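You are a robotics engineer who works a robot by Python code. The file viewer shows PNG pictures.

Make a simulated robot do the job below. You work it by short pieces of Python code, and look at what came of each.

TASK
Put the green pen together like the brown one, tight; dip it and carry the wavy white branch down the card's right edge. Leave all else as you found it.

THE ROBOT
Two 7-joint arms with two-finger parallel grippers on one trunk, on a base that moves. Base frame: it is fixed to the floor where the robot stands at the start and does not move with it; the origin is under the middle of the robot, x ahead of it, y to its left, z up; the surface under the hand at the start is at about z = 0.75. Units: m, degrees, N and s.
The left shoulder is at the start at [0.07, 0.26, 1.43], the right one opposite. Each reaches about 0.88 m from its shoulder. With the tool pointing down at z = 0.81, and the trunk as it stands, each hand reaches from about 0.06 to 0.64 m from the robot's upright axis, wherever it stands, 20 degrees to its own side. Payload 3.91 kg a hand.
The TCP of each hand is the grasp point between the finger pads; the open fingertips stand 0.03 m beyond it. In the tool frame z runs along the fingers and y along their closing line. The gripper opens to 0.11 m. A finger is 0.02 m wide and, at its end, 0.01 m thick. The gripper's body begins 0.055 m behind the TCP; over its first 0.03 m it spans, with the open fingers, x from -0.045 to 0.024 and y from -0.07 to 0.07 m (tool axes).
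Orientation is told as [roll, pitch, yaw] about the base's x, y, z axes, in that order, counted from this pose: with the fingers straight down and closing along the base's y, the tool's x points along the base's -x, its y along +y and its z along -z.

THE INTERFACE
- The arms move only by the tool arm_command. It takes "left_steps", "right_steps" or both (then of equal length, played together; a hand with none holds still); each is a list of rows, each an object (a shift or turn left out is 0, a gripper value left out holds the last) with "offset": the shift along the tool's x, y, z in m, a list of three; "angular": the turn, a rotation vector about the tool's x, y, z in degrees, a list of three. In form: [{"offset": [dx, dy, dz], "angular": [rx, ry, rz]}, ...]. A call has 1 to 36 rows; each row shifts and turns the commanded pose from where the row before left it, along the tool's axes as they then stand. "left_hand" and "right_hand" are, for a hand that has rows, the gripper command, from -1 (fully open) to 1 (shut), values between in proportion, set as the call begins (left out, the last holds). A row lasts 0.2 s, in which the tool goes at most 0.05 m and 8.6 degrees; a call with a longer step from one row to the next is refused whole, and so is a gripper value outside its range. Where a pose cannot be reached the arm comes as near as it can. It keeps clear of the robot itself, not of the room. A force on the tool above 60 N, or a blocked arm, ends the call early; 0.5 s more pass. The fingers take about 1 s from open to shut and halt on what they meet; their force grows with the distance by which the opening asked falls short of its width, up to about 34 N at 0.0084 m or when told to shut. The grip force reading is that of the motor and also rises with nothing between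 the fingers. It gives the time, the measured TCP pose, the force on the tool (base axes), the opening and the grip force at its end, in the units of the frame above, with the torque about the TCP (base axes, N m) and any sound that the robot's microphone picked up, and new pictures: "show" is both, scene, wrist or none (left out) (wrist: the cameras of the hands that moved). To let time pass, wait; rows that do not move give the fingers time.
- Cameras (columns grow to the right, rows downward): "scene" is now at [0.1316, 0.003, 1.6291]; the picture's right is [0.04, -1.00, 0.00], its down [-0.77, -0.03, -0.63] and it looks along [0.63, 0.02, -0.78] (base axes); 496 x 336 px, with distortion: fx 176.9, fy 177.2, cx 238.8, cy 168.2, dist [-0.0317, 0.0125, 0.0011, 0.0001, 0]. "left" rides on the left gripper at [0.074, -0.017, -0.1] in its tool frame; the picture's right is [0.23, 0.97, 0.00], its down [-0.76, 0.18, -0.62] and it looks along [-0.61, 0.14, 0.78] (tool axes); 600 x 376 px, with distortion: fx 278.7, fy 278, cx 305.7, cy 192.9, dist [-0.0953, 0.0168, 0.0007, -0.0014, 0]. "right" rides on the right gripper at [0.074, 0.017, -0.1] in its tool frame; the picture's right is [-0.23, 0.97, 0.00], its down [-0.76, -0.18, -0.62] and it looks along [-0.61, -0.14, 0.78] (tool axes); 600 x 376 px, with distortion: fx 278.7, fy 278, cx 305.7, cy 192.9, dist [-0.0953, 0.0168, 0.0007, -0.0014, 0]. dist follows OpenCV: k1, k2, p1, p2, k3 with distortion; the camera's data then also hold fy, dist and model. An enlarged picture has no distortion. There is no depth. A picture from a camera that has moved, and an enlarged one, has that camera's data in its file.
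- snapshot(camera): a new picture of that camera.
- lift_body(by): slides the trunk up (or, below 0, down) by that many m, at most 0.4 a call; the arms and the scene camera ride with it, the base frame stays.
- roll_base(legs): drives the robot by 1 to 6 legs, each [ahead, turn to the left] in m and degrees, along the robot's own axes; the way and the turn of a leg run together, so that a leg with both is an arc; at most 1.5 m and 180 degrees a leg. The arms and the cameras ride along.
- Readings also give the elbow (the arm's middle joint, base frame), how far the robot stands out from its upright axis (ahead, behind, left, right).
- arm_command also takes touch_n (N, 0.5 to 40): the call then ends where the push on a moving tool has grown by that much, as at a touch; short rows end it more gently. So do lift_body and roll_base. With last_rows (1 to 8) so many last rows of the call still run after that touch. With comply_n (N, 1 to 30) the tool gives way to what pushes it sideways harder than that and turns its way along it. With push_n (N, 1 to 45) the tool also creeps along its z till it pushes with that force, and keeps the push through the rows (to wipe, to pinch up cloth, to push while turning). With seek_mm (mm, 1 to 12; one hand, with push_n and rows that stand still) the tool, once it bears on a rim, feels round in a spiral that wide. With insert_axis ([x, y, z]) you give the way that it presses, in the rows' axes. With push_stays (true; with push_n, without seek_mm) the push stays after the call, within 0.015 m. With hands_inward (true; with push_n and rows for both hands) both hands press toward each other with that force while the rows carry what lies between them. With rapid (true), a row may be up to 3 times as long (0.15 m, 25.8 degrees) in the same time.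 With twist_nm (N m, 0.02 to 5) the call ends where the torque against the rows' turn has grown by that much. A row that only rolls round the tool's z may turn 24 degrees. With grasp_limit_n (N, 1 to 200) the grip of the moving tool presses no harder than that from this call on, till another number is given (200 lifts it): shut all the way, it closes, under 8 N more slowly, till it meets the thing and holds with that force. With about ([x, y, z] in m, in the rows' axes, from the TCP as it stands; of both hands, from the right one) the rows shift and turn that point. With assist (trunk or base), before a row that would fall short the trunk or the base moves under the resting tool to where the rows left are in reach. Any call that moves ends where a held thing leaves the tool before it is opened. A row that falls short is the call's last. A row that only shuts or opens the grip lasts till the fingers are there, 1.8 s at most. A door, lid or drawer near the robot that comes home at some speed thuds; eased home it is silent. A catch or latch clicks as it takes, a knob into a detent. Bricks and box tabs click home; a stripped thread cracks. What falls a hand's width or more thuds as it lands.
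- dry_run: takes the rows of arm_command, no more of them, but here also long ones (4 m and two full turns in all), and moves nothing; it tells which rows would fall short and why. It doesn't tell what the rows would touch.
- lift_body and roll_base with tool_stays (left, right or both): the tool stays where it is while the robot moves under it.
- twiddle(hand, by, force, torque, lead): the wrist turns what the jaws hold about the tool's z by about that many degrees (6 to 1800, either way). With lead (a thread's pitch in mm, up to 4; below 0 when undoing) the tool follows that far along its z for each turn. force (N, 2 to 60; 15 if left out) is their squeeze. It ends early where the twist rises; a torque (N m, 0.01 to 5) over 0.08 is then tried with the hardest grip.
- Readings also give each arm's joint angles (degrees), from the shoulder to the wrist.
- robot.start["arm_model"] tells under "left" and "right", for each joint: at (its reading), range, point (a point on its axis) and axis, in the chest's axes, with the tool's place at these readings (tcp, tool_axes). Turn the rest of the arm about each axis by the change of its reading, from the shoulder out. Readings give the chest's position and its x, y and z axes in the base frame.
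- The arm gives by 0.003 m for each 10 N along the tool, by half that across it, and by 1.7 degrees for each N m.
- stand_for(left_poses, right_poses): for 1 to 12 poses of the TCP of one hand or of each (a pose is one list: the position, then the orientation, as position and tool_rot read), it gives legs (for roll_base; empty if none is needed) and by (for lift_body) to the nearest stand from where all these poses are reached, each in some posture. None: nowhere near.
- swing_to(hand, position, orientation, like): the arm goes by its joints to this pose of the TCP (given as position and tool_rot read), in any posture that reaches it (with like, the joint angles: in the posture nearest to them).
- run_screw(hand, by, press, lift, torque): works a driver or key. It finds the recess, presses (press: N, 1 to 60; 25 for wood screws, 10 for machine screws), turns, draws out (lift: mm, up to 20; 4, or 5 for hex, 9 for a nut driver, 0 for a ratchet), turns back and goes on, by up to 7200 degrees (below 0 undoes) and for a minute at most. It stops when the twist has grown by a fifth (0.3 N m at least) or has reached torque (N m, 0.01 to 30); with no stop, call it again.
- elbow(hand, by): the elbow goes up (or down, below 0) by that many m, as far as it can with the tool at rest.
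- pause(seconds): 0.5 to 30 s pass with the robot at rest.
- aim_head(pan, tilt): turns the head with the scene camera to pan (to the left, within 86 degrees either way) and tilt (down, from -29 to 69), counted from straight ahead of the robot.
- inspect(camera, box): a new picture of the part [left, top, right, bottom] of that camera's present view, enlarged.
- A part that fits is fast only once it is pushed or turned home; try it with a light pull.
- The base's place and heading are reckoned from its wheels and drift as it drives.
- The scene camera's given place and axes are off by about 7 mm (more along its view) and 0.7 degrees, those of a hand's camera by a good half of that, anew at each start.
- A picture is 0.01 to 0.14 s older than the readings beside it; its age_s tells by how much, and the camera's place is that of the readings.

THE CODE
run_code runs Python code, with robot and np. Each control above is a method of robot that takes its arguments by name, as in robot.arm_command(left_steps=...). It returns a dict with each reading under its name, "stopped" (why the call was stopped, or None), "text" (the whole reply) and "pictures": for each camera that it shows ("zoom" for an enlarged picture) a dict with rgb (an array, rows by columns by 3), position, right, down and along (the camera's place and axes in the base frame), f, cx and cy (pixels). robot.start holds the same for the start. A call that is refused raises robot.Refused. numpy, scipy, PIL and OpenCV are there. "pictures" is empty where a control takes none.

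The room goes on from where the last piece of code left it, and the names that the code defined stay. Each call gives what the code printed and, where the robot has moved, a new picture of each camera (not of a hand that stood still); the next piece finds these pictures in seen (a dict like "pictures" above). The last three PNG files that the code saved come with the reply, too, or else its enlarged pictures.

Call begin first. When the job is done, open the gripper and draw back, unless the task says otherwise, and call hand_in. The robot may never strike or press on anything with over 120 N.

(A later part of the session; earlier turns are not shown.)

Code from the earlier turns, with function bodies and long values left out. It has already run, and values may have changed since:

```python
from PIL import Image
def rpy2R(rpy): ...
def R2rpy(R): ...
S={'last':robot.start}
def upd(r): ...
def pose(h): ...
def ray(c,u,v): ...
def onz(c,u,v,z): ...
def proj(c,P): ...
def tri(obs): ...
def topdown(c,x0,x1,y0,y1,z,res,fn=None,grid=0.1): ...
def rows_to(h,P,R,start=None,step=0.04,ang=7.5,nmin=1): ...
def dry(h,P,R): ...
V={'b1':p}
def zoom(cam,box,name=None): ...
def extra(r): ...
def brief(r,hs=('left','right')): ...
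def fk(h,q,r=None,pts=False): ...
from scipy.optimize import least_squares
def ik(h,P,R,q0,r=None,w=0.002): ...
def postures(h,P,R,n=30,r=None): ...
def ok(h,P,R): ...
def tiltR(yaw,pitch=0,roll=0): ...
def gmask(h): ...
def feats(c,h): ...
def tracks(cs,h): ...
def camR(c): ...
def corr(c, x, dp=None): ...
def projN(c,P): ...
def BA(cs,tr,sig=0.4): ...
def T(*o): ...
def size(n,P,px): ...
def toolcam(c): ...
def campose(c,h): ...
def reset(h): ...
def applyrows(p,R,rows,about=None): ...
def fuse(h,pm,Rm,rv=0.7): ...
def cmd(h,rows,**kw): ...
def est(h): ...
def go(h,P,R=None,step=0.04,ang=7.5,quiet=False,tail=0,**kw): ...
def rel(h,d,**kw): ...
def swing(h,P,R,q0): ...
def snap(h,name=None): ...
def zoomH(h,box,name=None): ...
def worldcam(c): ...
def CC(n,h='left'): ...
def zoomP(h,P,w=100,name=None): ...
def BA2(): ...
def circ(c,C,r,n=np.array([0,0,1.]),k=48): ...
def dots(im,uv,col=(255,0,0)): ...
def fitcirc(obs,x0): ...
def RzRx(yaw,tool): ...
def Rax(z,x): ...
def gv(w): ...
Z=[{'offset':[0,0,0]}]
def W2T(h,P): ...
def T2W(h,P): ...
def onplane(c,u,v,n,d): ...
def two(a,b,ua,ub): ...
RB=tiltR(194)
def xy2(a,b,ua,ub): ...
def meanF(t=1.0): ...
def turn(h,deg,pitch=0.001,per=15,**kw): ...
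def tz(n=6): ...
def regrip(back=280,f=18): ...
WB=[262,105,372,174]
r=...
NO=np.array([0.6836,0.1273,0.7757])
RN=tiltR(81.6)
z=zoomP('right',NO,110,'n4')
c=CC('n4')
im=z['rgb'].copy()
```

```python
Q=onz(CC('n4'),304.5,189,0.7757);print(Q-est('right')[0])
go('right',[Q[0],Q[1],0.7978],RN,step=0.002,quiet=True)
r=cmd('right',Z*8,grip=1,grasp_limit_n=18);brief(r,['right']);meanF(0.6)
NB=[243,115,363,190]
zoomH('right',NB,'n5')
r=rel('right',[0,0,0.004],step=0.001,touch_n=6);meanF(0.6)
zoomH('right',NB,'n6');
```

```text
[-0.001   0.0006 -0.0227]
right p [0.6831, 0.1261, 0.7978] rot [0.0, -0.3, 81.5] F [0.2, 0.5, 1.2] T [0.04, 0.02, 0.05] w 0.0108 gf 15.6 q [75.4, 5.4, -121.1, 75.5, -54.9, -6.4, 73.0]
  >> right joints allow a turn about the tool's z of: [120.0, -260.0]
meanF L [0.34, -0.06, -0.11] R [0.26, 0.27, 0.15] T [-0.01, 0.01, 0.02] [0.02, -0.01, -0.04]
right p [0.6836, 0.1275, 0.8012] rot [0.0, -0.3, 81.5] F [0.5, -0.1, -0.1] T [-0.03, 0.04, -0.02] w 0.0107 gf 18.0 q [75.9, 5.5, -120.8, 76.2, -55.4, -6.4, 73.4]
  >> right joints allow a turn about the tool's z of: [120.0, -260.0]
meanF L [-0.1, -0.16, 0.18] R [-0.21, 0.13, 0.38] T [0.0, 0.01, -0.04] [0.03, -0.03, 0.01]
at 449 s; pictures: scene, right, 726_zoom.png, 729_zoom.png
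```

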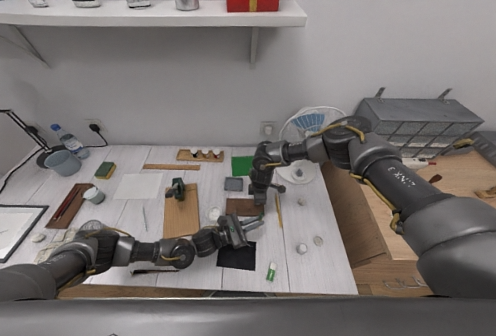

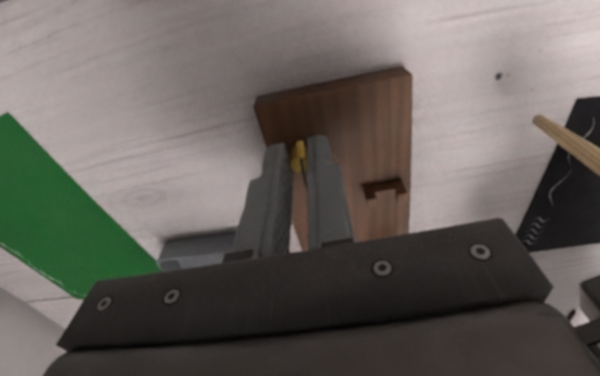

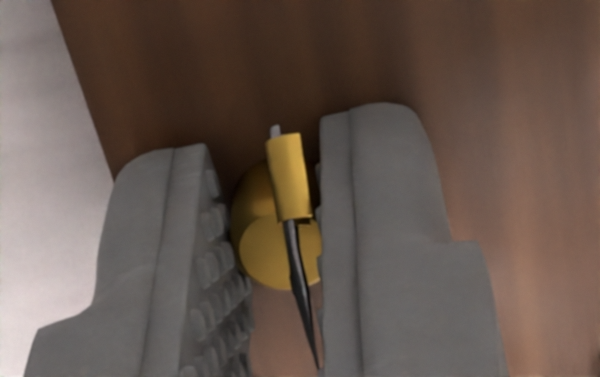

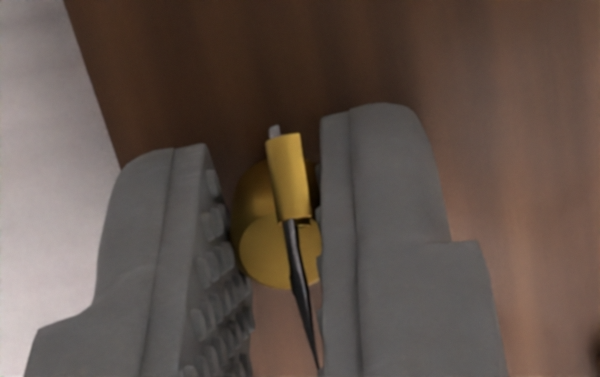

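```python
r=rel('right',[0,0,0.02],step=0.002,touch_n=6,quiet=True)
r=rel('right',[0,0,0.03],step=0.01,quiet=True)
zoomH('right',[243,60,363,190],'n7')
go('right',[0.66,0.12,0.92],tiltR(100),quiet=True)
go('right',[0.605,0.14,0.945],tiltR(125,-25,0))
zoomP('left',T2W('right',[0,0,0.033]),110,'n8');
```

```text
right p [0.6064, 0.1394, 0.9454] rot [0.1, -24.7, 124.9] F [0.6, 0.0, 0.1] T [0.02, 0.01, -0.01] w 0.0107 gf 17.2 q [88.6, 21.6, -114.5, 104.8, -50.3, 11.6, 40.0]
  >> right joints allow a turn about the tool's z of: [140.0, -220.0]
at 456 s; pictures: scene, right, left, 733_zoom.png, 737_zoom.png
```

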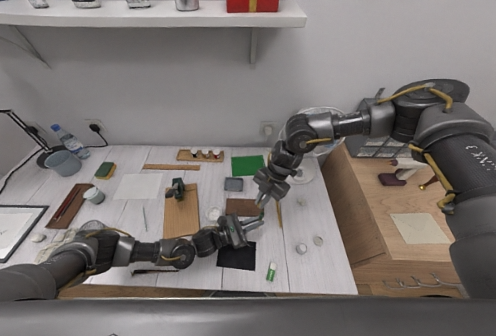

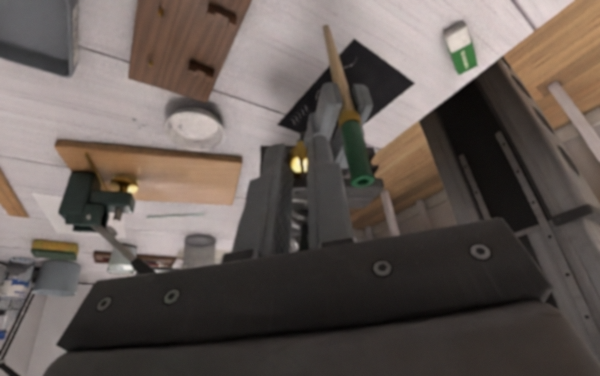

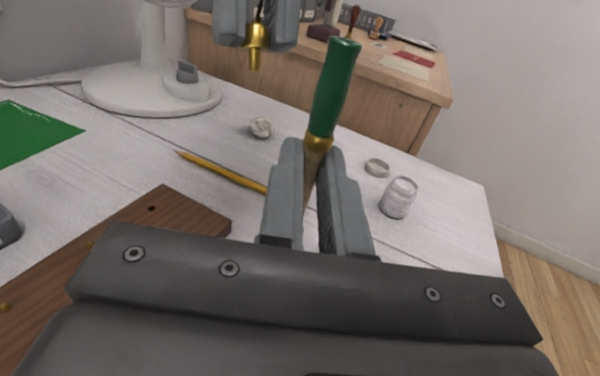

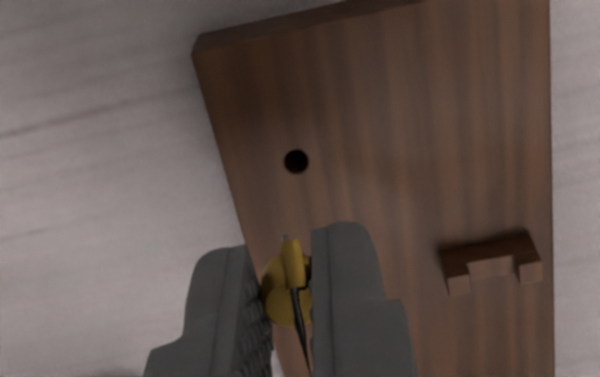

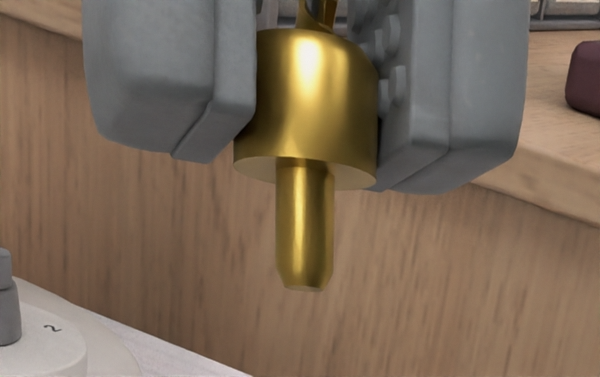

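```python
GTp=T2W('left',[0.062,0,0.021]);print(GTp)
go('right',[0.60,0.13,0.995],tiltR(140),quiet=True)
go('right',[GTp[0],GTp[1],0.995],RB,quiet=True)
go('right',[GTp[0],GTp[1],GTp[2]+0.043+0.004],RB,step=0.005)
zoomP('left',GTp+[0,0,0.004],110,'a3');zoomP('right',GTp+[0,0,0.008],110,'a4');
```

```text
[0.5614 0.1488 0.9304]
right p [0.5604, 0.1484, 0.9762] rot [-0.3, 0.2, -166.3] F [0.4, 0.0, 0.5] T [0.0, -0.03, 0.01] w 0.0107 gf 17.8 q [99.7, 6.1, -119.5, 123.6, -60.5, -7.0, 1.8]
  >> right joints allow a turn about the tool's z of: [170.0, -170.0]
at 460 s; pictures: scene, right, 743_zoom.png, 745_zoom.png
```

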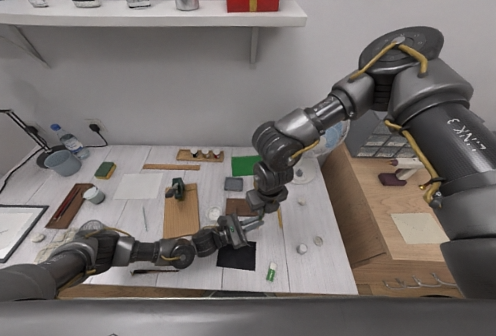

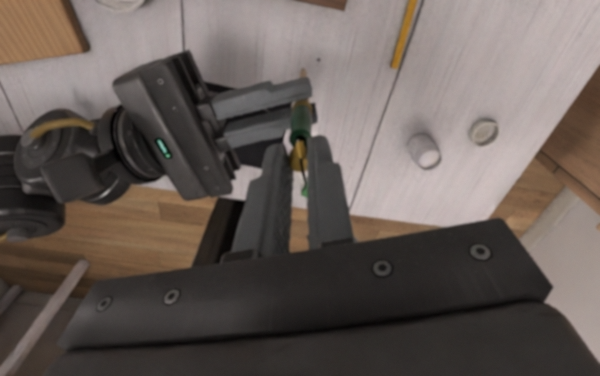

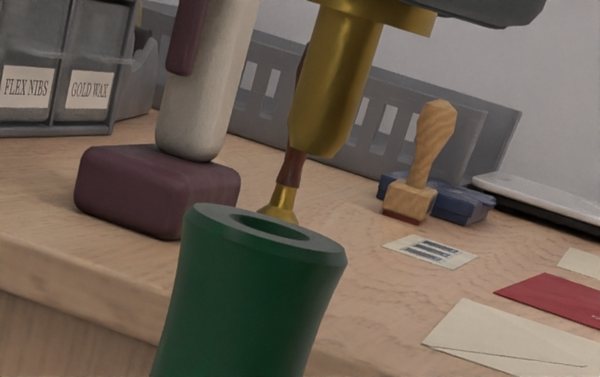

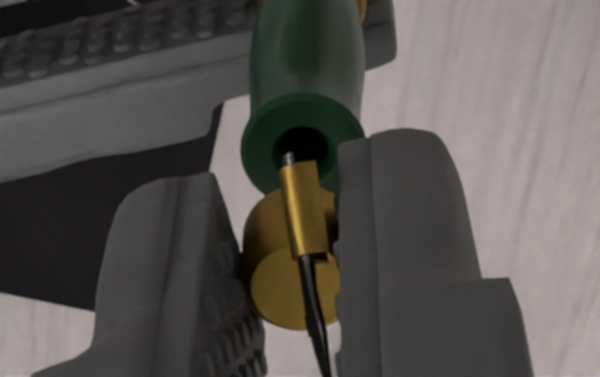

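```python
g0,zz=xy2('a3','a4',(270,227),(302,149));print(g0,zz)
cr=CC('a4');nt=onz(cr,299,289,est('right')[0][2]-0.0222);print('nose top',nt,W2T('right',nt))
cl=CC('a3');o,d=ray(cl,311,152);cr2=dict(cr);cr2['position']=cr['position']-[0,0,0.0205];V['tmp']=None
o2,d2=ray(cr2,299,289);t=np.linalg.solve(np.stack([d[:2],-d2[:2]],1),o2[:2]-o[:2]);pt=o+t[0]*d;print('pin tip',pt,(o2+t[1]*d2)[2],W2T('right',pt),(g0-pt)*1000)
d=g0-pt
rel('right',[d[0],d[1],-0.003],step=0.002)
zoomP('left',GTp+[0,0,0.002],110,'a3');zoomP('right',GTp+[0,0,0.008],110,'a4');
```

```text
[0.5617 0.1486 0.93  ] 0.9293585273559218
nose top [0.56   0.1485 0.9548] [-0.0007 -0.0001  0.0222]
pin tip [0.5603 0.1485 0.9357] 0.9348289047047068 [-0.0004  0.0001  0.0413] [ 1.4585  0.1089 -5.727 ]
right p [0.5619, 0.1479, 0.9724] rot [-0.2, 0.1, -166.3] F [-0.8, -0.6, -0.4] T [-0.04, -0.02, 0.01] w 0.0107 gf 17.1 q [99.4, 6.0, -119.7, 122.9, -60.5, -7.1, 1.1]
  >> right joints allow a turn about the tool's z of: [170.0, -170.0]
at 461 s; pictures: scene, right, 749_zoom.png, 751_zoom.png
```

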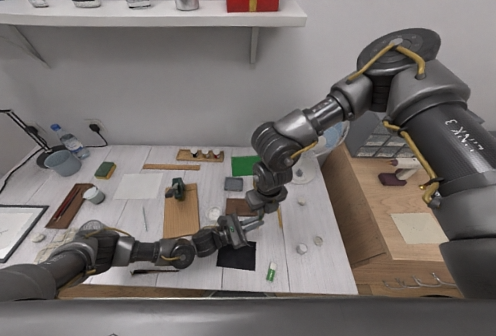

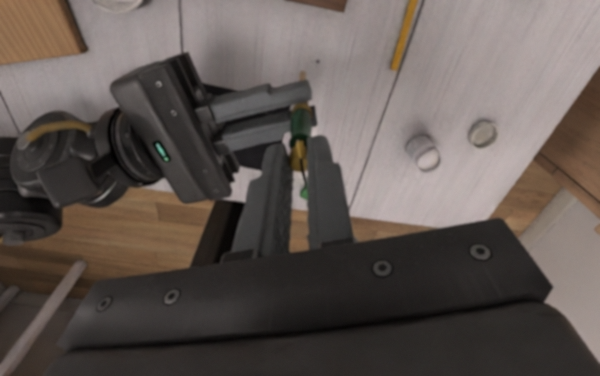

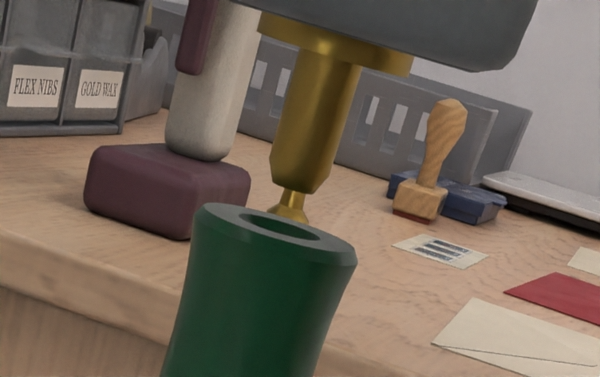

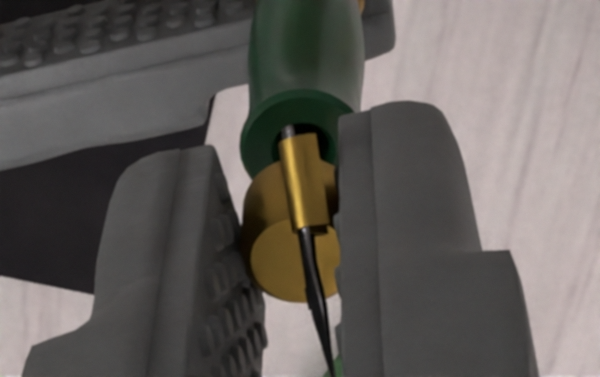

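```python
z0=est('right')[0][2]
r=rel('right',[0,0,-0.014],step=0.0007,touch_n=4);print((est('right')[0][2]-z0)*1000);meanF()
PB=[290,5,400,74]
zoomH('left',PB,'a3');zoomH('right',NB,'a4');
```

```text
right p [0.5618, 0.1491, 0.9605] rot [-0.2, 0.0, -166.3] F [0.3, 0.6, 0.5] T [-0.02, 0.04, -0.01] w 0.0107 gf 17.0 q [98.0, 5.4, -121.5, 121.6, -59.2, -8.4, 0.2]
  >> right joints allow a turn about the tool's z of: [170.0, -170.0]
  >> heard: snap
  >> stopped in row 21 (right hand): the force on the tool changed by as much as was asked; the commanded pose now lies on the row's line, as far along as the tool got
STOPPED stopped in row 21 (right hand): the force on the tool changed by as much as was asked; the commanded pose now lies on the row's line, as far along as the tool got
-13.180011669063795
meanF L [-0.37, 0.1, -0.06] R [0.27, 0.33, -0.04] T [0.02, -0.01, -0.03] [0.0, 0.0, 0.02]
at 467 s; pictures: scene, right, left, 755_zoom.png, 756_zoom.png
```

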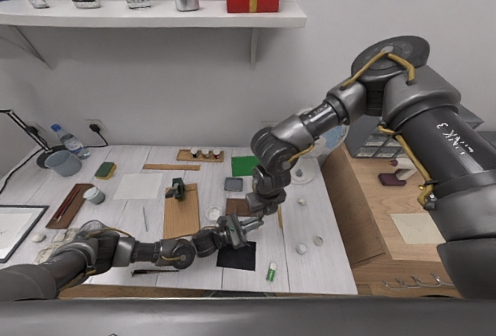

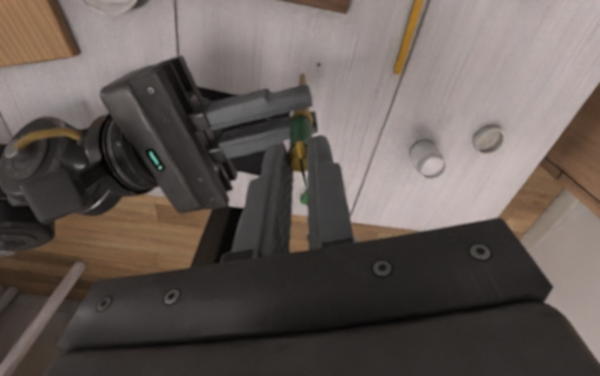

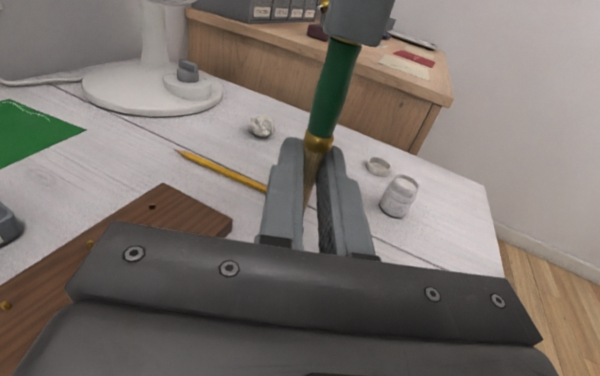

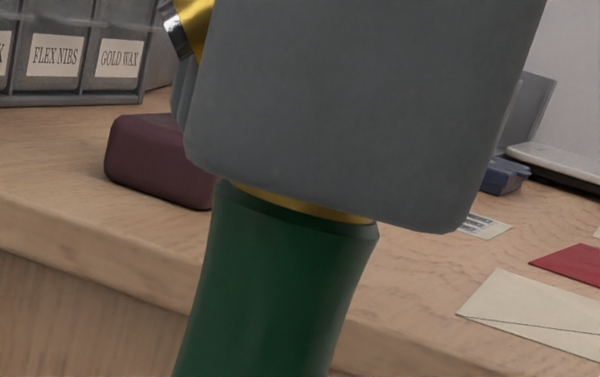

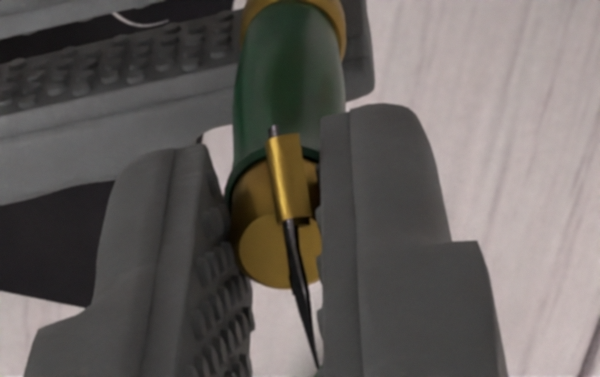

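```python
r=rel('right',[0,0,-0.004],step=0.001,quiet=True);extra(r);meanF();zoomH('left',PB)
r=rel('right',[0,0,0.006],step=0.001,quiet=True);extra(r);meanF();zoomH('left',PB)
r=rel('right',[0,0,-0.002],step=0.001,quiet=True);extra(r);meanF();zoomH('left',PB);
```

```text
>> right joints allow a turn about the tool's z of: [170.0, -170.0]
meanF L [0.23, 0.55, -0.15] R [-0.29, -0.72, 5.61] T [0.1, 0.01, 0.03] [-0.01, 0.04, -0.05]
  >> right joints allow a turn about the tool's z of: [170.0, -170.0]
meanF L [-0.6, -0.47, 2.7] R [0.85, 0.22, -2.81] T [0.0, -0.04, -0.04] [-0.06, -0.02, -0.02]
  >> right joints allow a turn about the tool's z of: [170.0, -170.0]
meanF L [0.48, 0.44, -0.04] R [-0.5, -0.71, -0.16] T [0.0, 0.02, 0.0] [-0.03, 0.05, 0.01]
at 473 s; pictures: scene, left, 760_zoom.png, 763_zoom.png, 766_zoom.png
```

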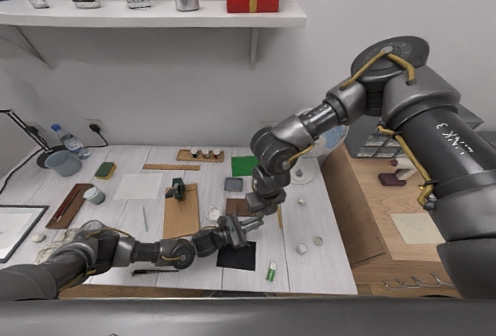

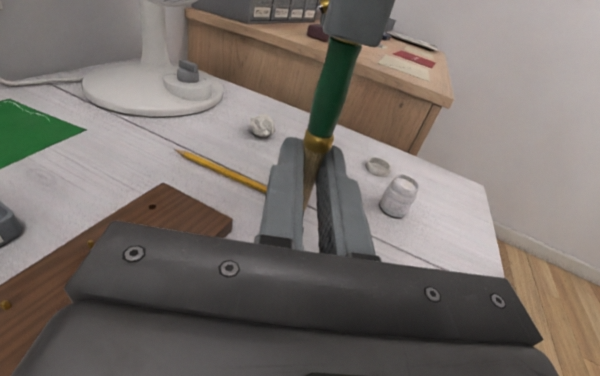

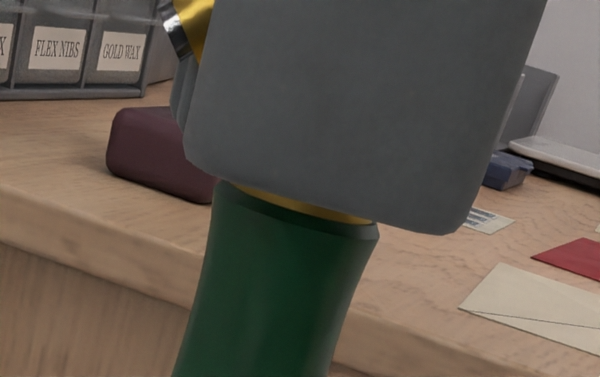

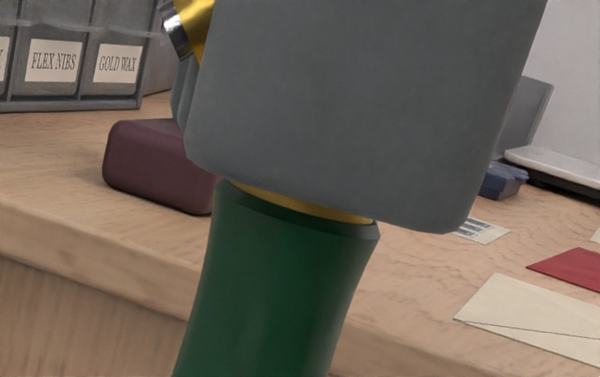

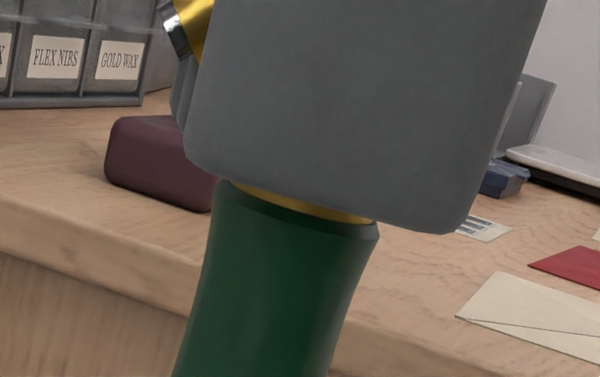

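```python
PN=est('right')
cmd('right',Z*4,grip=gv(0.028));rel('right',[0,0,0.045],step=0.008,quiet=True)
go('right',[0.58,0.08,1.0],tiltR(150),quiet=True)
zoomH('left',[245,0,425,113],'p1');zoomP('right',GTp+[0,0,0.0],160,'p2');
```

```text
at 478 s; pictures: scene, right, left, 771_zoom.png, 773_zoom.png
```

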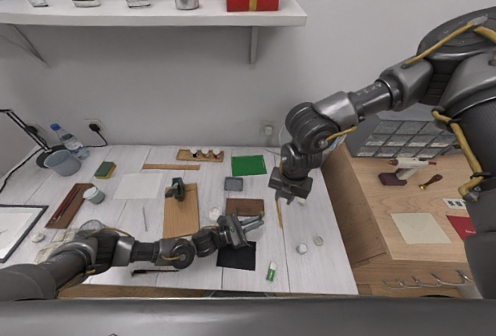

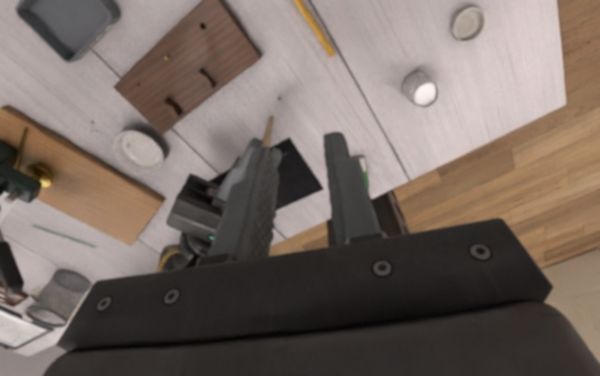

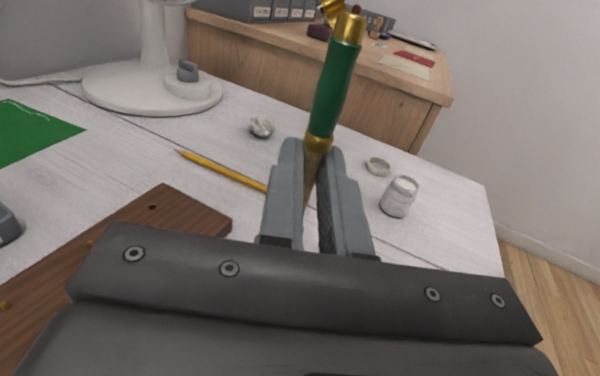

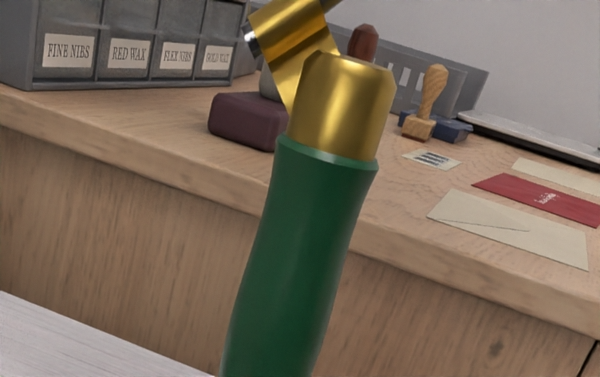

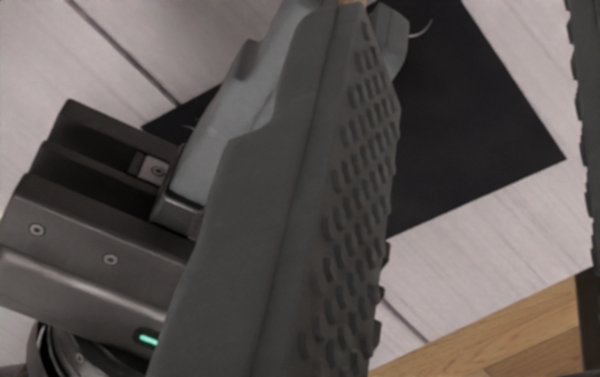

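```python
go('right',[0.64,0.02,0.97],tiltR(70),quiet=True,grip=-1)
for nm,P,a in (('f1',[0.68,-0.02,0.97],(10,-50,0)),('f2',[0.70,0.14,1.02],(-15,-45,0))):
    R=tiltR(*a)
    if ok('right',P,R):
        r=go('right',P,R);c=snap('right',nm);Image.fromarray(c['rgb']).save(nm+'.png');print(r['right_elbow'])
```

```text
right p [0.6808, -0.0191, 0.9689] rot [-0.2, -49.8, 10.5] F [-0.2, 1.3, -0.9] T [0.0, 0.02, 0.03] w 0.11 gf 0.1 q [72.1, 53.9, -110.5, 124.9, -6.6, -54.5, 96.7]
  >> right joints allow a turn about the tool's z of: [80.0, -270.0]
[0.4273, -0.3038, 1.2238]
  dry: right hand would fall short: row 2, 3 (row 2: joint 5, 7 at its end (1 is at the shoulder); short by 0.044 m and 7.0 degrees; another posture of the arm reaches the last pose; with assist the robot looks for a place from
at 483 s; pictures: scene, right, f1.png
```

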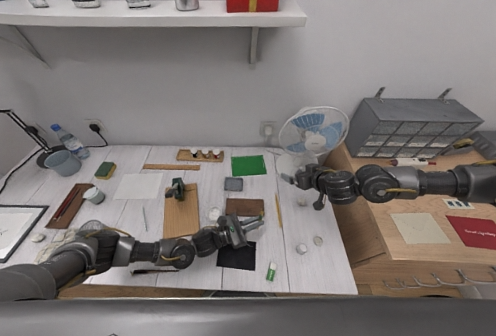

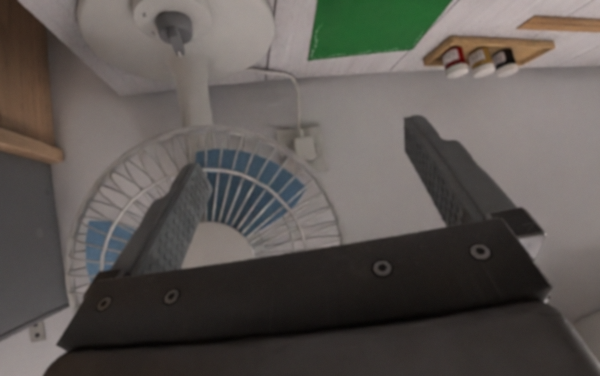

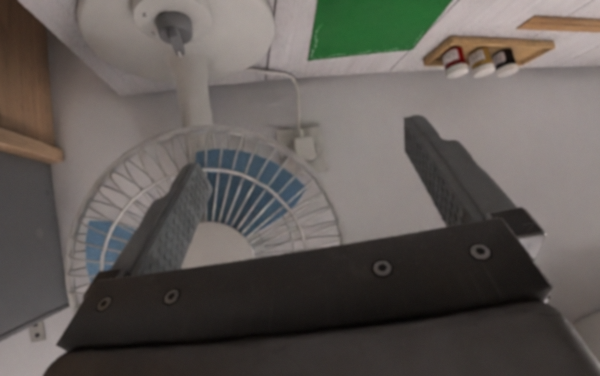

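```python
cs=seen['scene'];cf=CC('f1');cL=worldcam(snap('left','fl'))
obs=[(cf,[(341,240),(331,200),(305,165),(262,137),(210,125),(160,134),(115,162),(83,205),(67,260),(69,300)]),
     (cs,[(278,137),(283,122),(297,110),(315,106),(335,109),(347,118),(349,128),(343,141),(328,153),(290,155),(280,147)]),
     (robot.start['pictures']['scene'],[(239,134),(245,121),(264,113),(283,119),(291,132),(287,145),(246,147)])]
def fanf(x):
    C=x[:3];n=np.array([np.cos(x[3])*np.cos(x[4]),np.sin(x[3])*np.cos(x[4]),np.sin(x[4])]);r=[]
    for k,(c,pts) in enumerate(obs):
        for u,v in pts: r.append((np.linalg.norm(onplane(c,u,v,n,n@C)-C)-x[5])*(1,0.6,0.4)[k])
    return np.array(r)*1000
s=least_squares(fanf,[0.87,-0.11,1.0,0,0,0.14]);print(s.x,np.degrees(s.x[3:5]),np.abs(s.fun).max());FAN=s.x
print('base',[onz(cf,u,v,0.765).round(3) for u,v in ((274,15),(255,60),(200,82),(120,70),(78,10))])
print('card',[onz(cf,u,v,0.7515).round(3) for u,v in ((308,59),(411,50),(318,0))])
print('card L',[onz(cL,u,v,0.7515).round(3) for u,v in ((86,130),(9,99))])
print('knob',tri([(cf,174,35),(cL,187,66)]))
print('wall',onz(cf,330,80,0.75),onz(cf,580,65,0.75))
```

```text
[ 0.841  -0.1097  1.0152 -0.2792 -0.0386  0.1376] [-15.9969  -2.2099] 7.899852092733561
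base [array([ 0.84 , -0.01 ,  0.765]), array([ 0.927, -0.044,  0.765]), array([ 0.962, -0.135,  0.765]), array([ 0.89 , -0.215,  0.765]), array([ 0.782, -0.188,  0.765])]
card [array([0.973, 0.035, 0.752]), array([0.989, 0.213, 0.752]), array([0.844, 0.042, 0.752])]
card L [array([0.841, 0.042, 0.752]), array([0.975, 0.033, 0.752])]
knob (array([ 0.7935, -0.105 ,  0.8053]), [0.0026562586678597804, 0.0026562586678598593])
wall [1.0671 0.082  0.75  ] [1.1592 0.7597 0.75  ]
at 483 s; pictures: none, as the robot has not moved
```

```python
def fandist(P):
    x=FAN;C=x[:3];n=np.array([np.cos(x[3])*np.cos(x[4]),np.sin(x[3])*np.cos(x[4]),np.sin(x[4])])
    q=np.atleast_2d(P)-C;a=q@n;rr=np.linalg.norm(q-a[:,None]*n,axis=1)
    return np.hypot(np.maximum(rr-0.105,0),np.maximum(np.abs(a)-0.015,0))-0.037
def armclear(h,q):
    p,R,PP=fk(h,q,pts=True);t=np.linspace(0,1,8)[:,None]
    d=[(fandist(PP[3]+t*(PP[4]-PP[3]))-0.055).min(),(fandist(PP[4]+t*(PP[5]-PP[4]))-0.06).min(),(fandist(PP[5]+t*(p-0.09*R[:,2]-PP[5]))-0.05).min()]
    B=np.array([[x,y,z] for x in (-0.045,0.024) for y in (-0.07,0,0.07) for z in (-0.055,-0.09)]);d.append(fandist(p+B@R.T).min())
    d.append((fandist(p+R@np.array([0.08,0.017*(1 if h=='right' else -1),-0.11]))-0.035).min())
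    return np.round(d,3)
go('right',[0.68,0.06,0.95],tiltR(20,-25,0),quiet=True)
R=tiltR(10,-12,0);P=[0.79,0.11,0.86]
q,e=ik('right',np.array(P),R,S['last']['right_joint angles']);print(q.round(0),armclear('right',q))
if ok('right',P,R) and armclear('right',q).min()>0.03:
    r=go('right',P,R);print(armclear('right',r['right_joint angles']))
    zoomP('right',[0.905,0.055,0.7515],130,'c1');topdown(CC('c1'),0.83,0.99,0.02,0.11,0.7515,0.0002,'card1.png',grid=0.02)
```

```text
[  78.    8. -112.   66.  -55.  -10.  132.] [0.072 0.055 0.057 0.028 0.134]
at 485 s; pictures: scene, right, left
```

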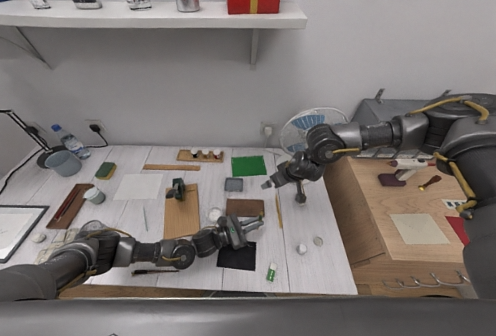

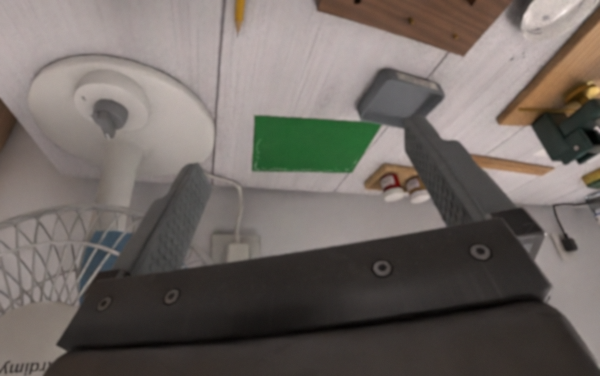

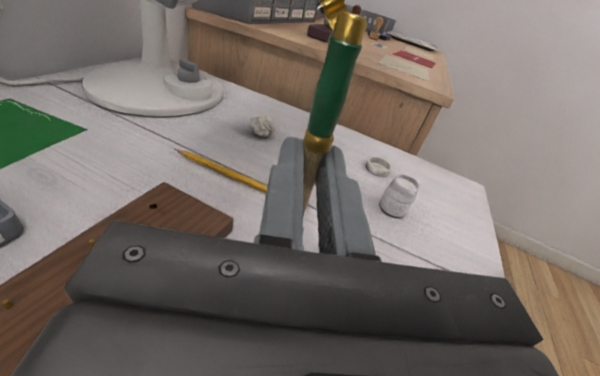

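```python
R=tiltR(10,-12,0);P=[0.80,0.13,0.85]
q,e=ik('right',np.array(P),R,S['last']['right_joint angles']);print(q.round(0),armclear('right',q))
if ok('right',P,R) and armclear('right',q).min()>0.03:
    go('right',[0.72,0.13,0.90],tiltR(12,-18,0),quiet=True)
    r=go('right',P,R);print(armclear('right',r['right_joint angles']))
    zoomP('right',[0.905,0.06,0.7515],130,'c1');topdown(CC('c1'),0.83,0.99,0.02,0.11,0.7515,0.0002,'card1.png',grid=0.02)
    Image.fromarray(V['c1']['rgb']).save('c1.png')
```

```text
[  77.    3. -113.   60.  -54.   -8.  131.] [0.08  0.063 0.069 0.047 0.14 ]
right p [0.8011, 0.1294, 0.8487] rot [-0.1, -12.0, 10.0] F [0.1, 0.8, -0.6] T [-0.01, -0.01, -0.01] w 0.11 gf 0.1 q [77.5, 3.7, -112.4, 60.6, -54.8, -7.9, 131.1]
  >> right joints allow a turn about the tool's z of: [200.0, -320.0]
[0.079 0.062 0.068 0.047 0.14 ]
at 487 s; pictures: scene, right, card1.png, c1.png
```

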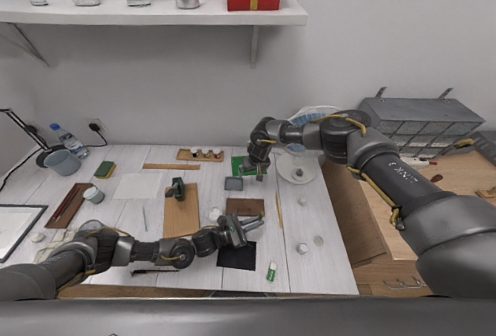

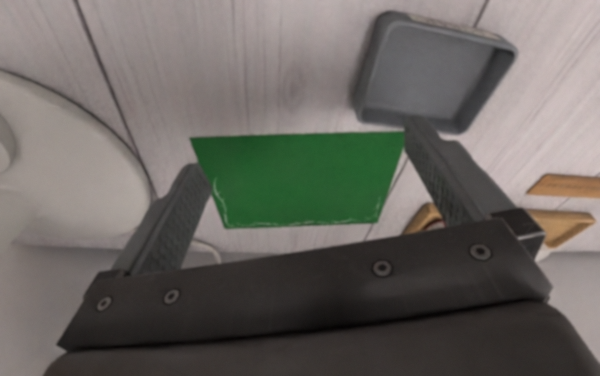

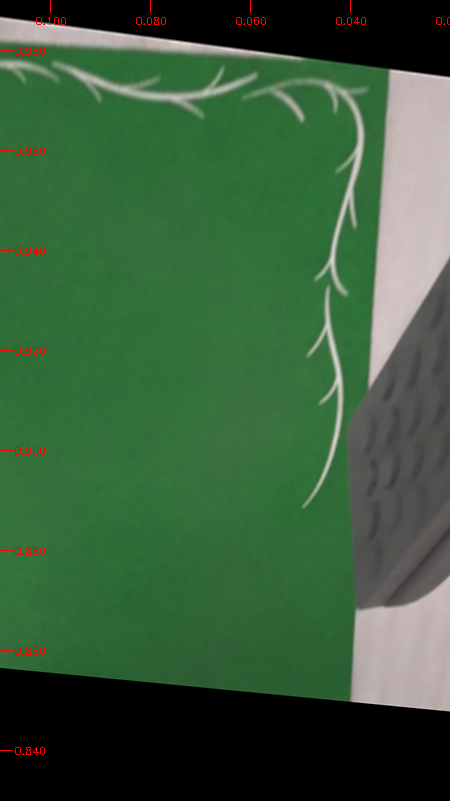

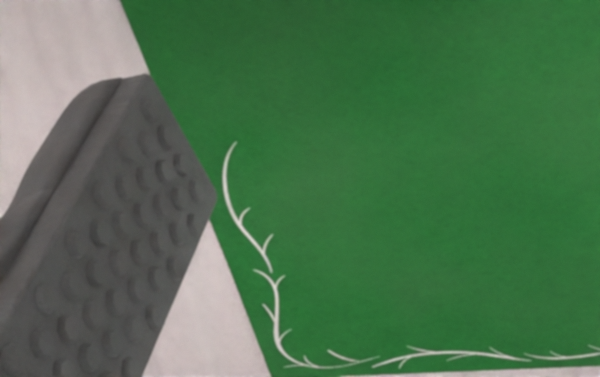

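```python
R=tiltR(-8,-12,0);P=[0.81,0.115,0.845]
q,e=ik('right',np.array(P),R,S['last']['right_joint angles']);print(q.round(0),armclear('right',q))
if ok('right',P,R) and armclear('right',q).min()>0.025:
    r=go('right',P,R);print(armclear('right',r['right_joint angles']))
    zoomP('right',[0.89,0.06,0.7515],170,'c2');topdown(CC('c2'),0.83,0.99,0.02,0.11,0.7515,0.0002,'card1.png',grid=0.02)
    zoomP('right',[0.905,0.125,0.7515],270,'c3');topdown(CC('c3'),0.82,1.01,0.01,0.24,0.7515,0.0003,'card2.png',grid=0.02)
```

```text
[  76.    2. -109.   55.  -59.  -11.  144.] [0.071 0.055 0.059 0.031 0.142]
right p [0.8109, 0.1153, 0.8467] rot [0.2, -12.0, -8.2] F [0.4, -0.6, -0.5] T [-0.01, 0.02, -0.01] w 0.11 gf 0.0 q [76.3, 2.3, -110.4, 55.3, -58.4, -9.7, 145.6]
  >> right joints allow a turn about the tool's z of: [190.0, -340.0]
[0.073 0.055 0.059 0.03  0.142]
at 488 s; pictures: scene, right, left, card1.png, card2.png
```

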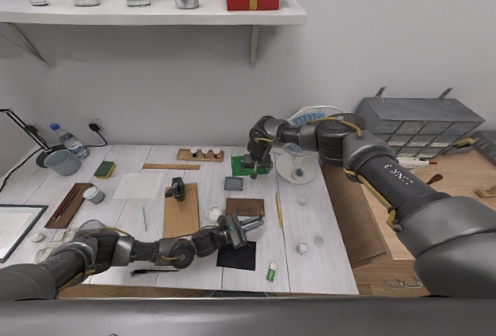

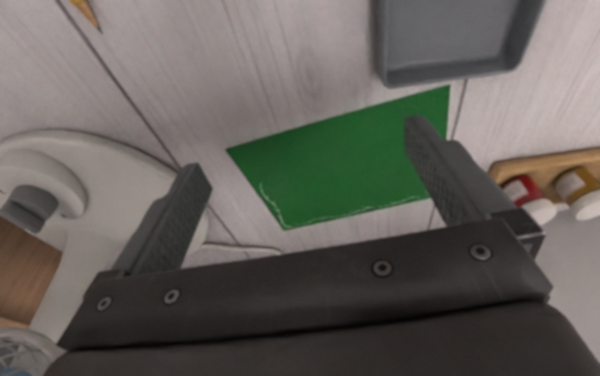

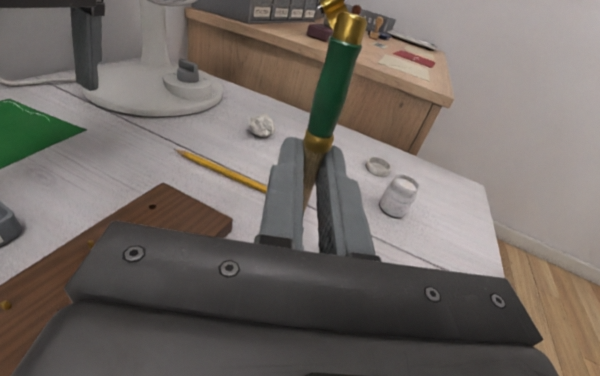

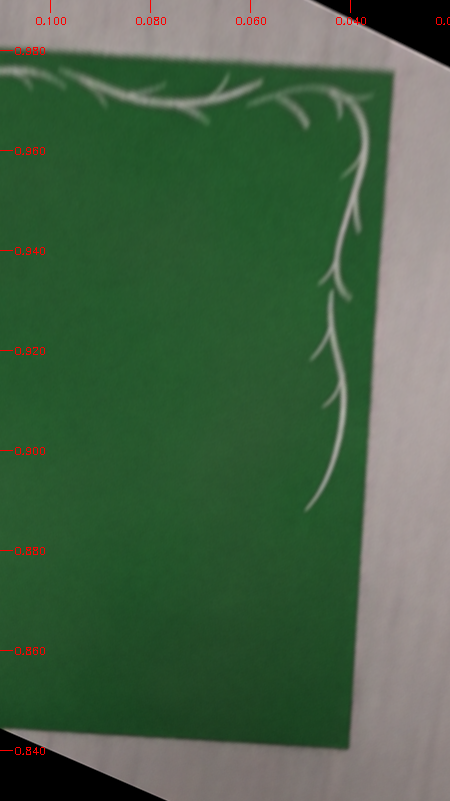

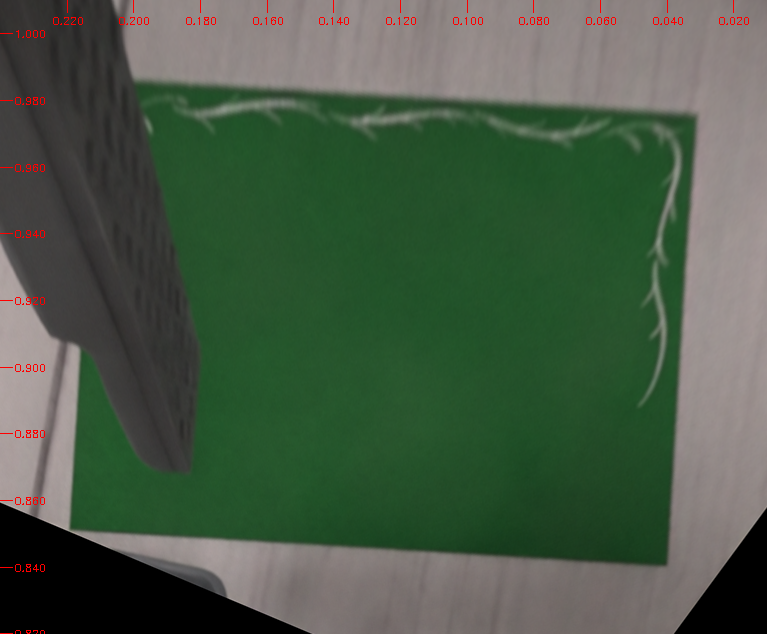

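```python
go('right',[0.68,0.08,0.93],tiltR(20,-15,0),quiet=True)
def unit(v): v=np.array(v,float);return v/np.linalg.norm(v)
# pen frame: a along the pen, h toward the flange, c the nib's back; origin at the grip's front face
CN,SN=0.66,0.751
def penR(head,el,roll):
    head,el,roll=np.radians([head,el,roll]);f=np.array([np.cos(head),np.sin(head),0]);up=np.array([0,0,1.])
    d=f*np.cos(el)-up*np.sin(el);c=f*np.sin(el)+up*np.cos(el);l=np.cross(c,d)
    l,c=l*np.cos(roll)-c*np.sin(roll),c*np.cos(roll)+l*np.sin(roll)
    return np.stack([CN*d+SN*l,-SN*d+CN*l,c],1)
TIPp=np.array([0.0245,-0.005,-0.0026])
def graspT(th,ph,back,z0=0.018):
    th,ph=np.radians([th,ph]);a=np.array([np.sin(th),0,np.cos(th)]);u=np.array([np.cos(th),0,-np.sin(th)]);y=np.array([0,1.,0])
    return np.array([0,0,z0])+a*back,np.stack([a,-np.cos(ph)*y+np.sin(ph)*u,np.cos(ph)*u+np.sin(ph)*y],1)
FING=np.array([[x,y,z] for x in (-0.01,0.01) for y,z in ((-0.017,0.028),(0.017,0.028),(-0.007,0.03),(0.007,0.03),(-0.023,0.008),(0.023,0.008))])
BODY=np.array([[x,y,z] for x in (-0.045,0.024) for y in (-0.07,0,0.07) for z in (-0.055,-0.09)])
def evalp(x,tip):
    Rp=penR(*x[:3]);o,Rg=graspT(x[3],x[4],x[5]);R=Rp@Rg.T;p=tip-R@(o+Rg@TIPp)
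    fing=(p+FING@R.T)[:,2].min()-0.7515;body=(p+BODY@R.T)[:,2].min()-0.7515;cam=p+R@np.array([0.08,0.017,-0.11])
    t=np.linspace(0,1,6)[:,None]
    fan=min(fandist(p+BODY@R.T).min(),(fandist(p-(0.09+0.1*t)*R[:,2])-0.065).min(),(fandist(cam)-0.035).min(),(fandist(tip-0.18*t*Rp[:,0])-0.005).min())
    return p,R,fing,body,cam[2]-0.035-0.7515,fan
def cost(x,hd):
    p,R,fing,body,cam,fan=evalp(x,np.array([0.889,0.049,0.7515]));fan=min(fan,evalp(x,np.array([0.86,0.044,0.7515]))[5])
    hinge=lambda v:max(v,0)
    return [(x[0]+4)/hd,(x[1]-50)/5,x[2]/8,(x[3]-48)/8,(x[5]-0.018)/0.005,hinge(0.011-fing)/0.001,hinge(0.04-body)/0.005,hinge(0.04-cam)/0.005,hinge(0.05-fan)/0.004,0.001*x[4]]
for hd in (8,15,30):
  for ph0 in (0,60,100):
    s=least_squares(cost,[-20,50,0,50,ph0,0.018],args=(hd,),x_scale=[10,10,10,10,10,0.005]);o=evalp(s.x,np.array([0.889,0.049,0.7515]))
    print(hd,s.x.round(3),round(s.cost,1),'z',o[1][:,2].round(2),'rpy',R2rpy(o[1]).round(0),np.round(o[2:],3),'a',penR(*s.x[:3])[:,0].round(2))
```

```text
8 [-26.291  49.698  12.96   70.243  87.222   0.021] 17.3 z [ 0.4  -0.61 -0.68] rpy [  42.  -24. -122.] [0.01  0.029 0.062 0.036] a [ 0.59  0.52 -0.61]
8 [-22.978  50.736  10.542  72.61   80.703   0.016] 22.0 z [ 0.31 -0.59 -0.75] rpy [  35.  -23. -123.] [0.008 0.036 0.067 0.034] a [ 0.57  0.56 -0.6 ]
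8 [-32.301  49.434   8.725  64.59   93.251   0.023] 18.1 z [ 0.45 -0.59 -0.67] rpy [  45.  -19. -125.] [0.011 0.026 0.068 0.038] a [ 0.69  0.44 -0.58]
15 [-54.605  49.752  -1.357  49.471  90.665   0.025] 7.3 z [ 0.37 -0.54 -0.76] rpy [  41.    0. -146.] [0.01  0.039 0.102 0.047] a [ 0.87  0.08 -0.49]
15 [-55.459  49.471  -0.78   49.335  90.04    0.025] 7.3 z [ 0.36 -0.54 -0.76] rpy [  41.    0. -146.] [0.01  0.039 0.102 0.047] a [ 0.87  0.07 -0.5 ]
15 [-55.919  49.702  -0.636  49.023  90.369   0.025] 7.4 z [ 0.36 -0.54 -0.76] rpy [  41.    0. -146.] [0.01  0.039 0.102 0.047] a [ 0.86  0.06 -0.5 ]
30 [-61.917  50.617   1.646  46.845  90.875   0.023] 2.5 z [ 0.33 -0.55 -0.77] rpy [  40.    0. -149.] [0.011 0.04  0.103 0.049] a [ 0.85 -0.   -0.52]
30 [-62.616  50.78    1.809  46.732  90.856   0.023] 2.5 z [ 0.32 -0.55 -0.77] rpy [  40.    0. -150.] [0.011 0.04  0.103 0.049] a [ 0.85 -0.01 -0.53]
30 [-62.31   50.699   1.729  46.904  90.661   0.023] 2.4 z [ 0.32 -0.55 -0.77] rpy [  40.    0. -149.] [0.011 0.041 0.103 0.049] a [ 0.85 -0.01 -0.53]
at 489 s; pictures: scene, right, left
```

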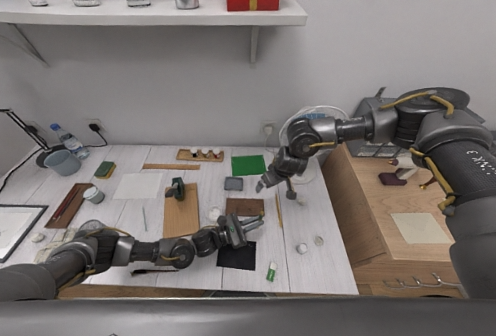

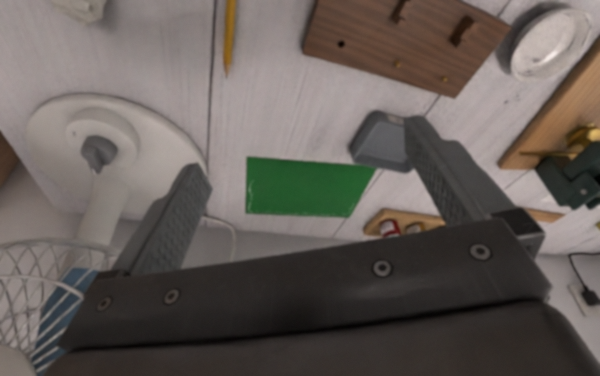

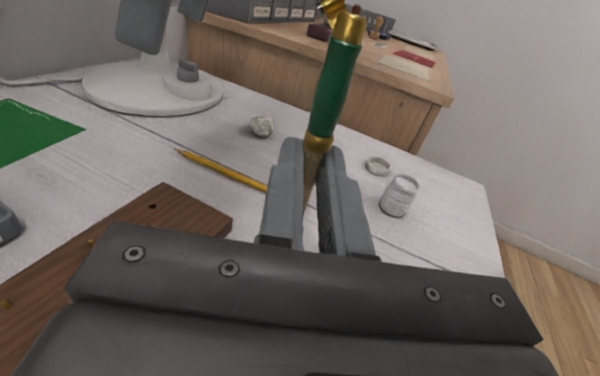

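```python
def cost(x):
    p,R,fing,body,cam,fan=evalp(x,np.array([0.889,0.049,0.7515]));fan=min(fan,evalp(x,np.array([0.86,0.044,0.7515]))[5])
    hinge=lambda v:max(v,0)
    return [(x[0]+38)/4,(x[1]-50)/4,(x[2]-3)/6,(x[3]-50)/8,(x[5]-0.02)/0.004,hinge(0.011-fing)/0.001,hinge(0.04-body)/0.005,hinge(0.04-cam)/0.005,hinge(0.042-fan)/0.003,0.001*x[4]]
s=least_squares(cost,[-38,50,0,50,70,0.02],x_scale=[10,10,10,10,10,0.005]);XW=s.x;o=evalp(s.x,np.array([0.889,0.049,0.7515]))
print(s.x.round(3),round(s.cost,1),'z',o[1][:,2].round(2),'x',o[1][:,0].round(2),'rpy',R2rpy(o[1]).round(0),np.round(o[2:],3),'a',penR(*s.x[:3])[:,0].round(2),o[0])
for h in ('right','left'):
    print(h)
    for q in postures(h,o[0],o[1],12): print(q.round(0),fk(h,q,pts=True)[2][3].round(2),fk(h,q,pts=True)[2][4].round(2),armclear(h,q))
```

```text
[-44.851  48.304  -1.336  50.231  89.381   0.026] 4.2 z [ 0.45 -0.48 -0.75] x [ 0.73  0.68 -0.  ] rpy [  41.   -0. -137.] [0.01  0.038 0.101 0.038] a [ 0.85  0.21 -0.48] [0.84   0.0496 0.7939]
right
[ 38. -21. -12.  33.  55. -33. 101.] [0.49 0.12 1.05] [0.7  0.19 0.96] [0.161 0.088 0.069 0.038 0.11 ]
[ 37. -15. -30.  35.  52. -48. 116.] [0.49 0.1  1.03] [0.69 0.18 0.94] [0.162 0.088 0.069 0.038 0.11 ]
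[  69.  -15. -145.   34.  -54.  -16.  -72.] [0.58 0.08 1.15] [0.74 0.17 1.01] [0.12  0.088 0.069 0.038 0.11 ]
[  69.  -15. -145.   34.  -54.  -16.  -72.] [0.58 0.08 1.15] [0.74 0.17 1.01] [0.12  0.088 0.069 0.038 0.11 ]
[  61.   -3.  -99.   37.  -51.  -51. -107.] [0.57 0.02 1.12] [0.75 0.12 1.01] [0.072 0.067 0.069 0.038 0.11 ]
[ 39.  -2. -59.  47.  29. -70. 154.] [0.49 0.02 1.02] [0.68 0.13 0.94] [0.133 0.088 0.069 0.038 0.11 ]
[  45.    4.  -67.   51.   -4.  -74. -170.] [ 0.51 -0.02  1.05] [0.7  0.09 0.96] [0.095 0.085 0.069 0.038 0.11 ]
[  50.    4.  -73.   48.  -25.  -71. -147.] [ 0.53 -0.02  1.07] [0.72 0.09 0.98] [0.074 0.069 0.069 0.038 0.11 ]
[  50.    4.  -73.   48.  -24.  -71. -148.] [ 0.53 -0.02  1.07] [0.72 0.09 0.98] [0.075 0.07  0.069 0.038 0.11 ]
left
at 489 s; pictures: none, as the robot has not moved
```

```python
go('right',[0.62,0.10,1.0],tiltR(100),quiet=True,grip=gv(0.028))
go('right',PN[0]+[0,0,0.045],PN[1],quiet=True)
print(ok('right',PN[0]+[0,0,0.075],tiltR(104)))
zoomH('right',NB,'a4')
go('right',PN[0]+[0,0,0.0],PN[1],step=0.004,touch_n=2.5)
zoomH('right',NB,'a4');zoomH('left',PB,'a3');
```

```text
True
right p [0.5614, 0.1496, 0.9617] rot [-0.1, -0.2, -166.5] F [-0.5, 0.7, -0.4] T [0.02, -0.03, 0.01] w 0.0279 gf 0.0 q [96.5, 6.6, -118.1, 121.9, -63.1, -8.3, 0.5]
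  >> right joints allow a turn about the tool's z of: [170.0, -170.0]
at 498 s; pictures: scene, right, left, 803_zoom.png, 805_zoom.png, 806_zoom.png
```

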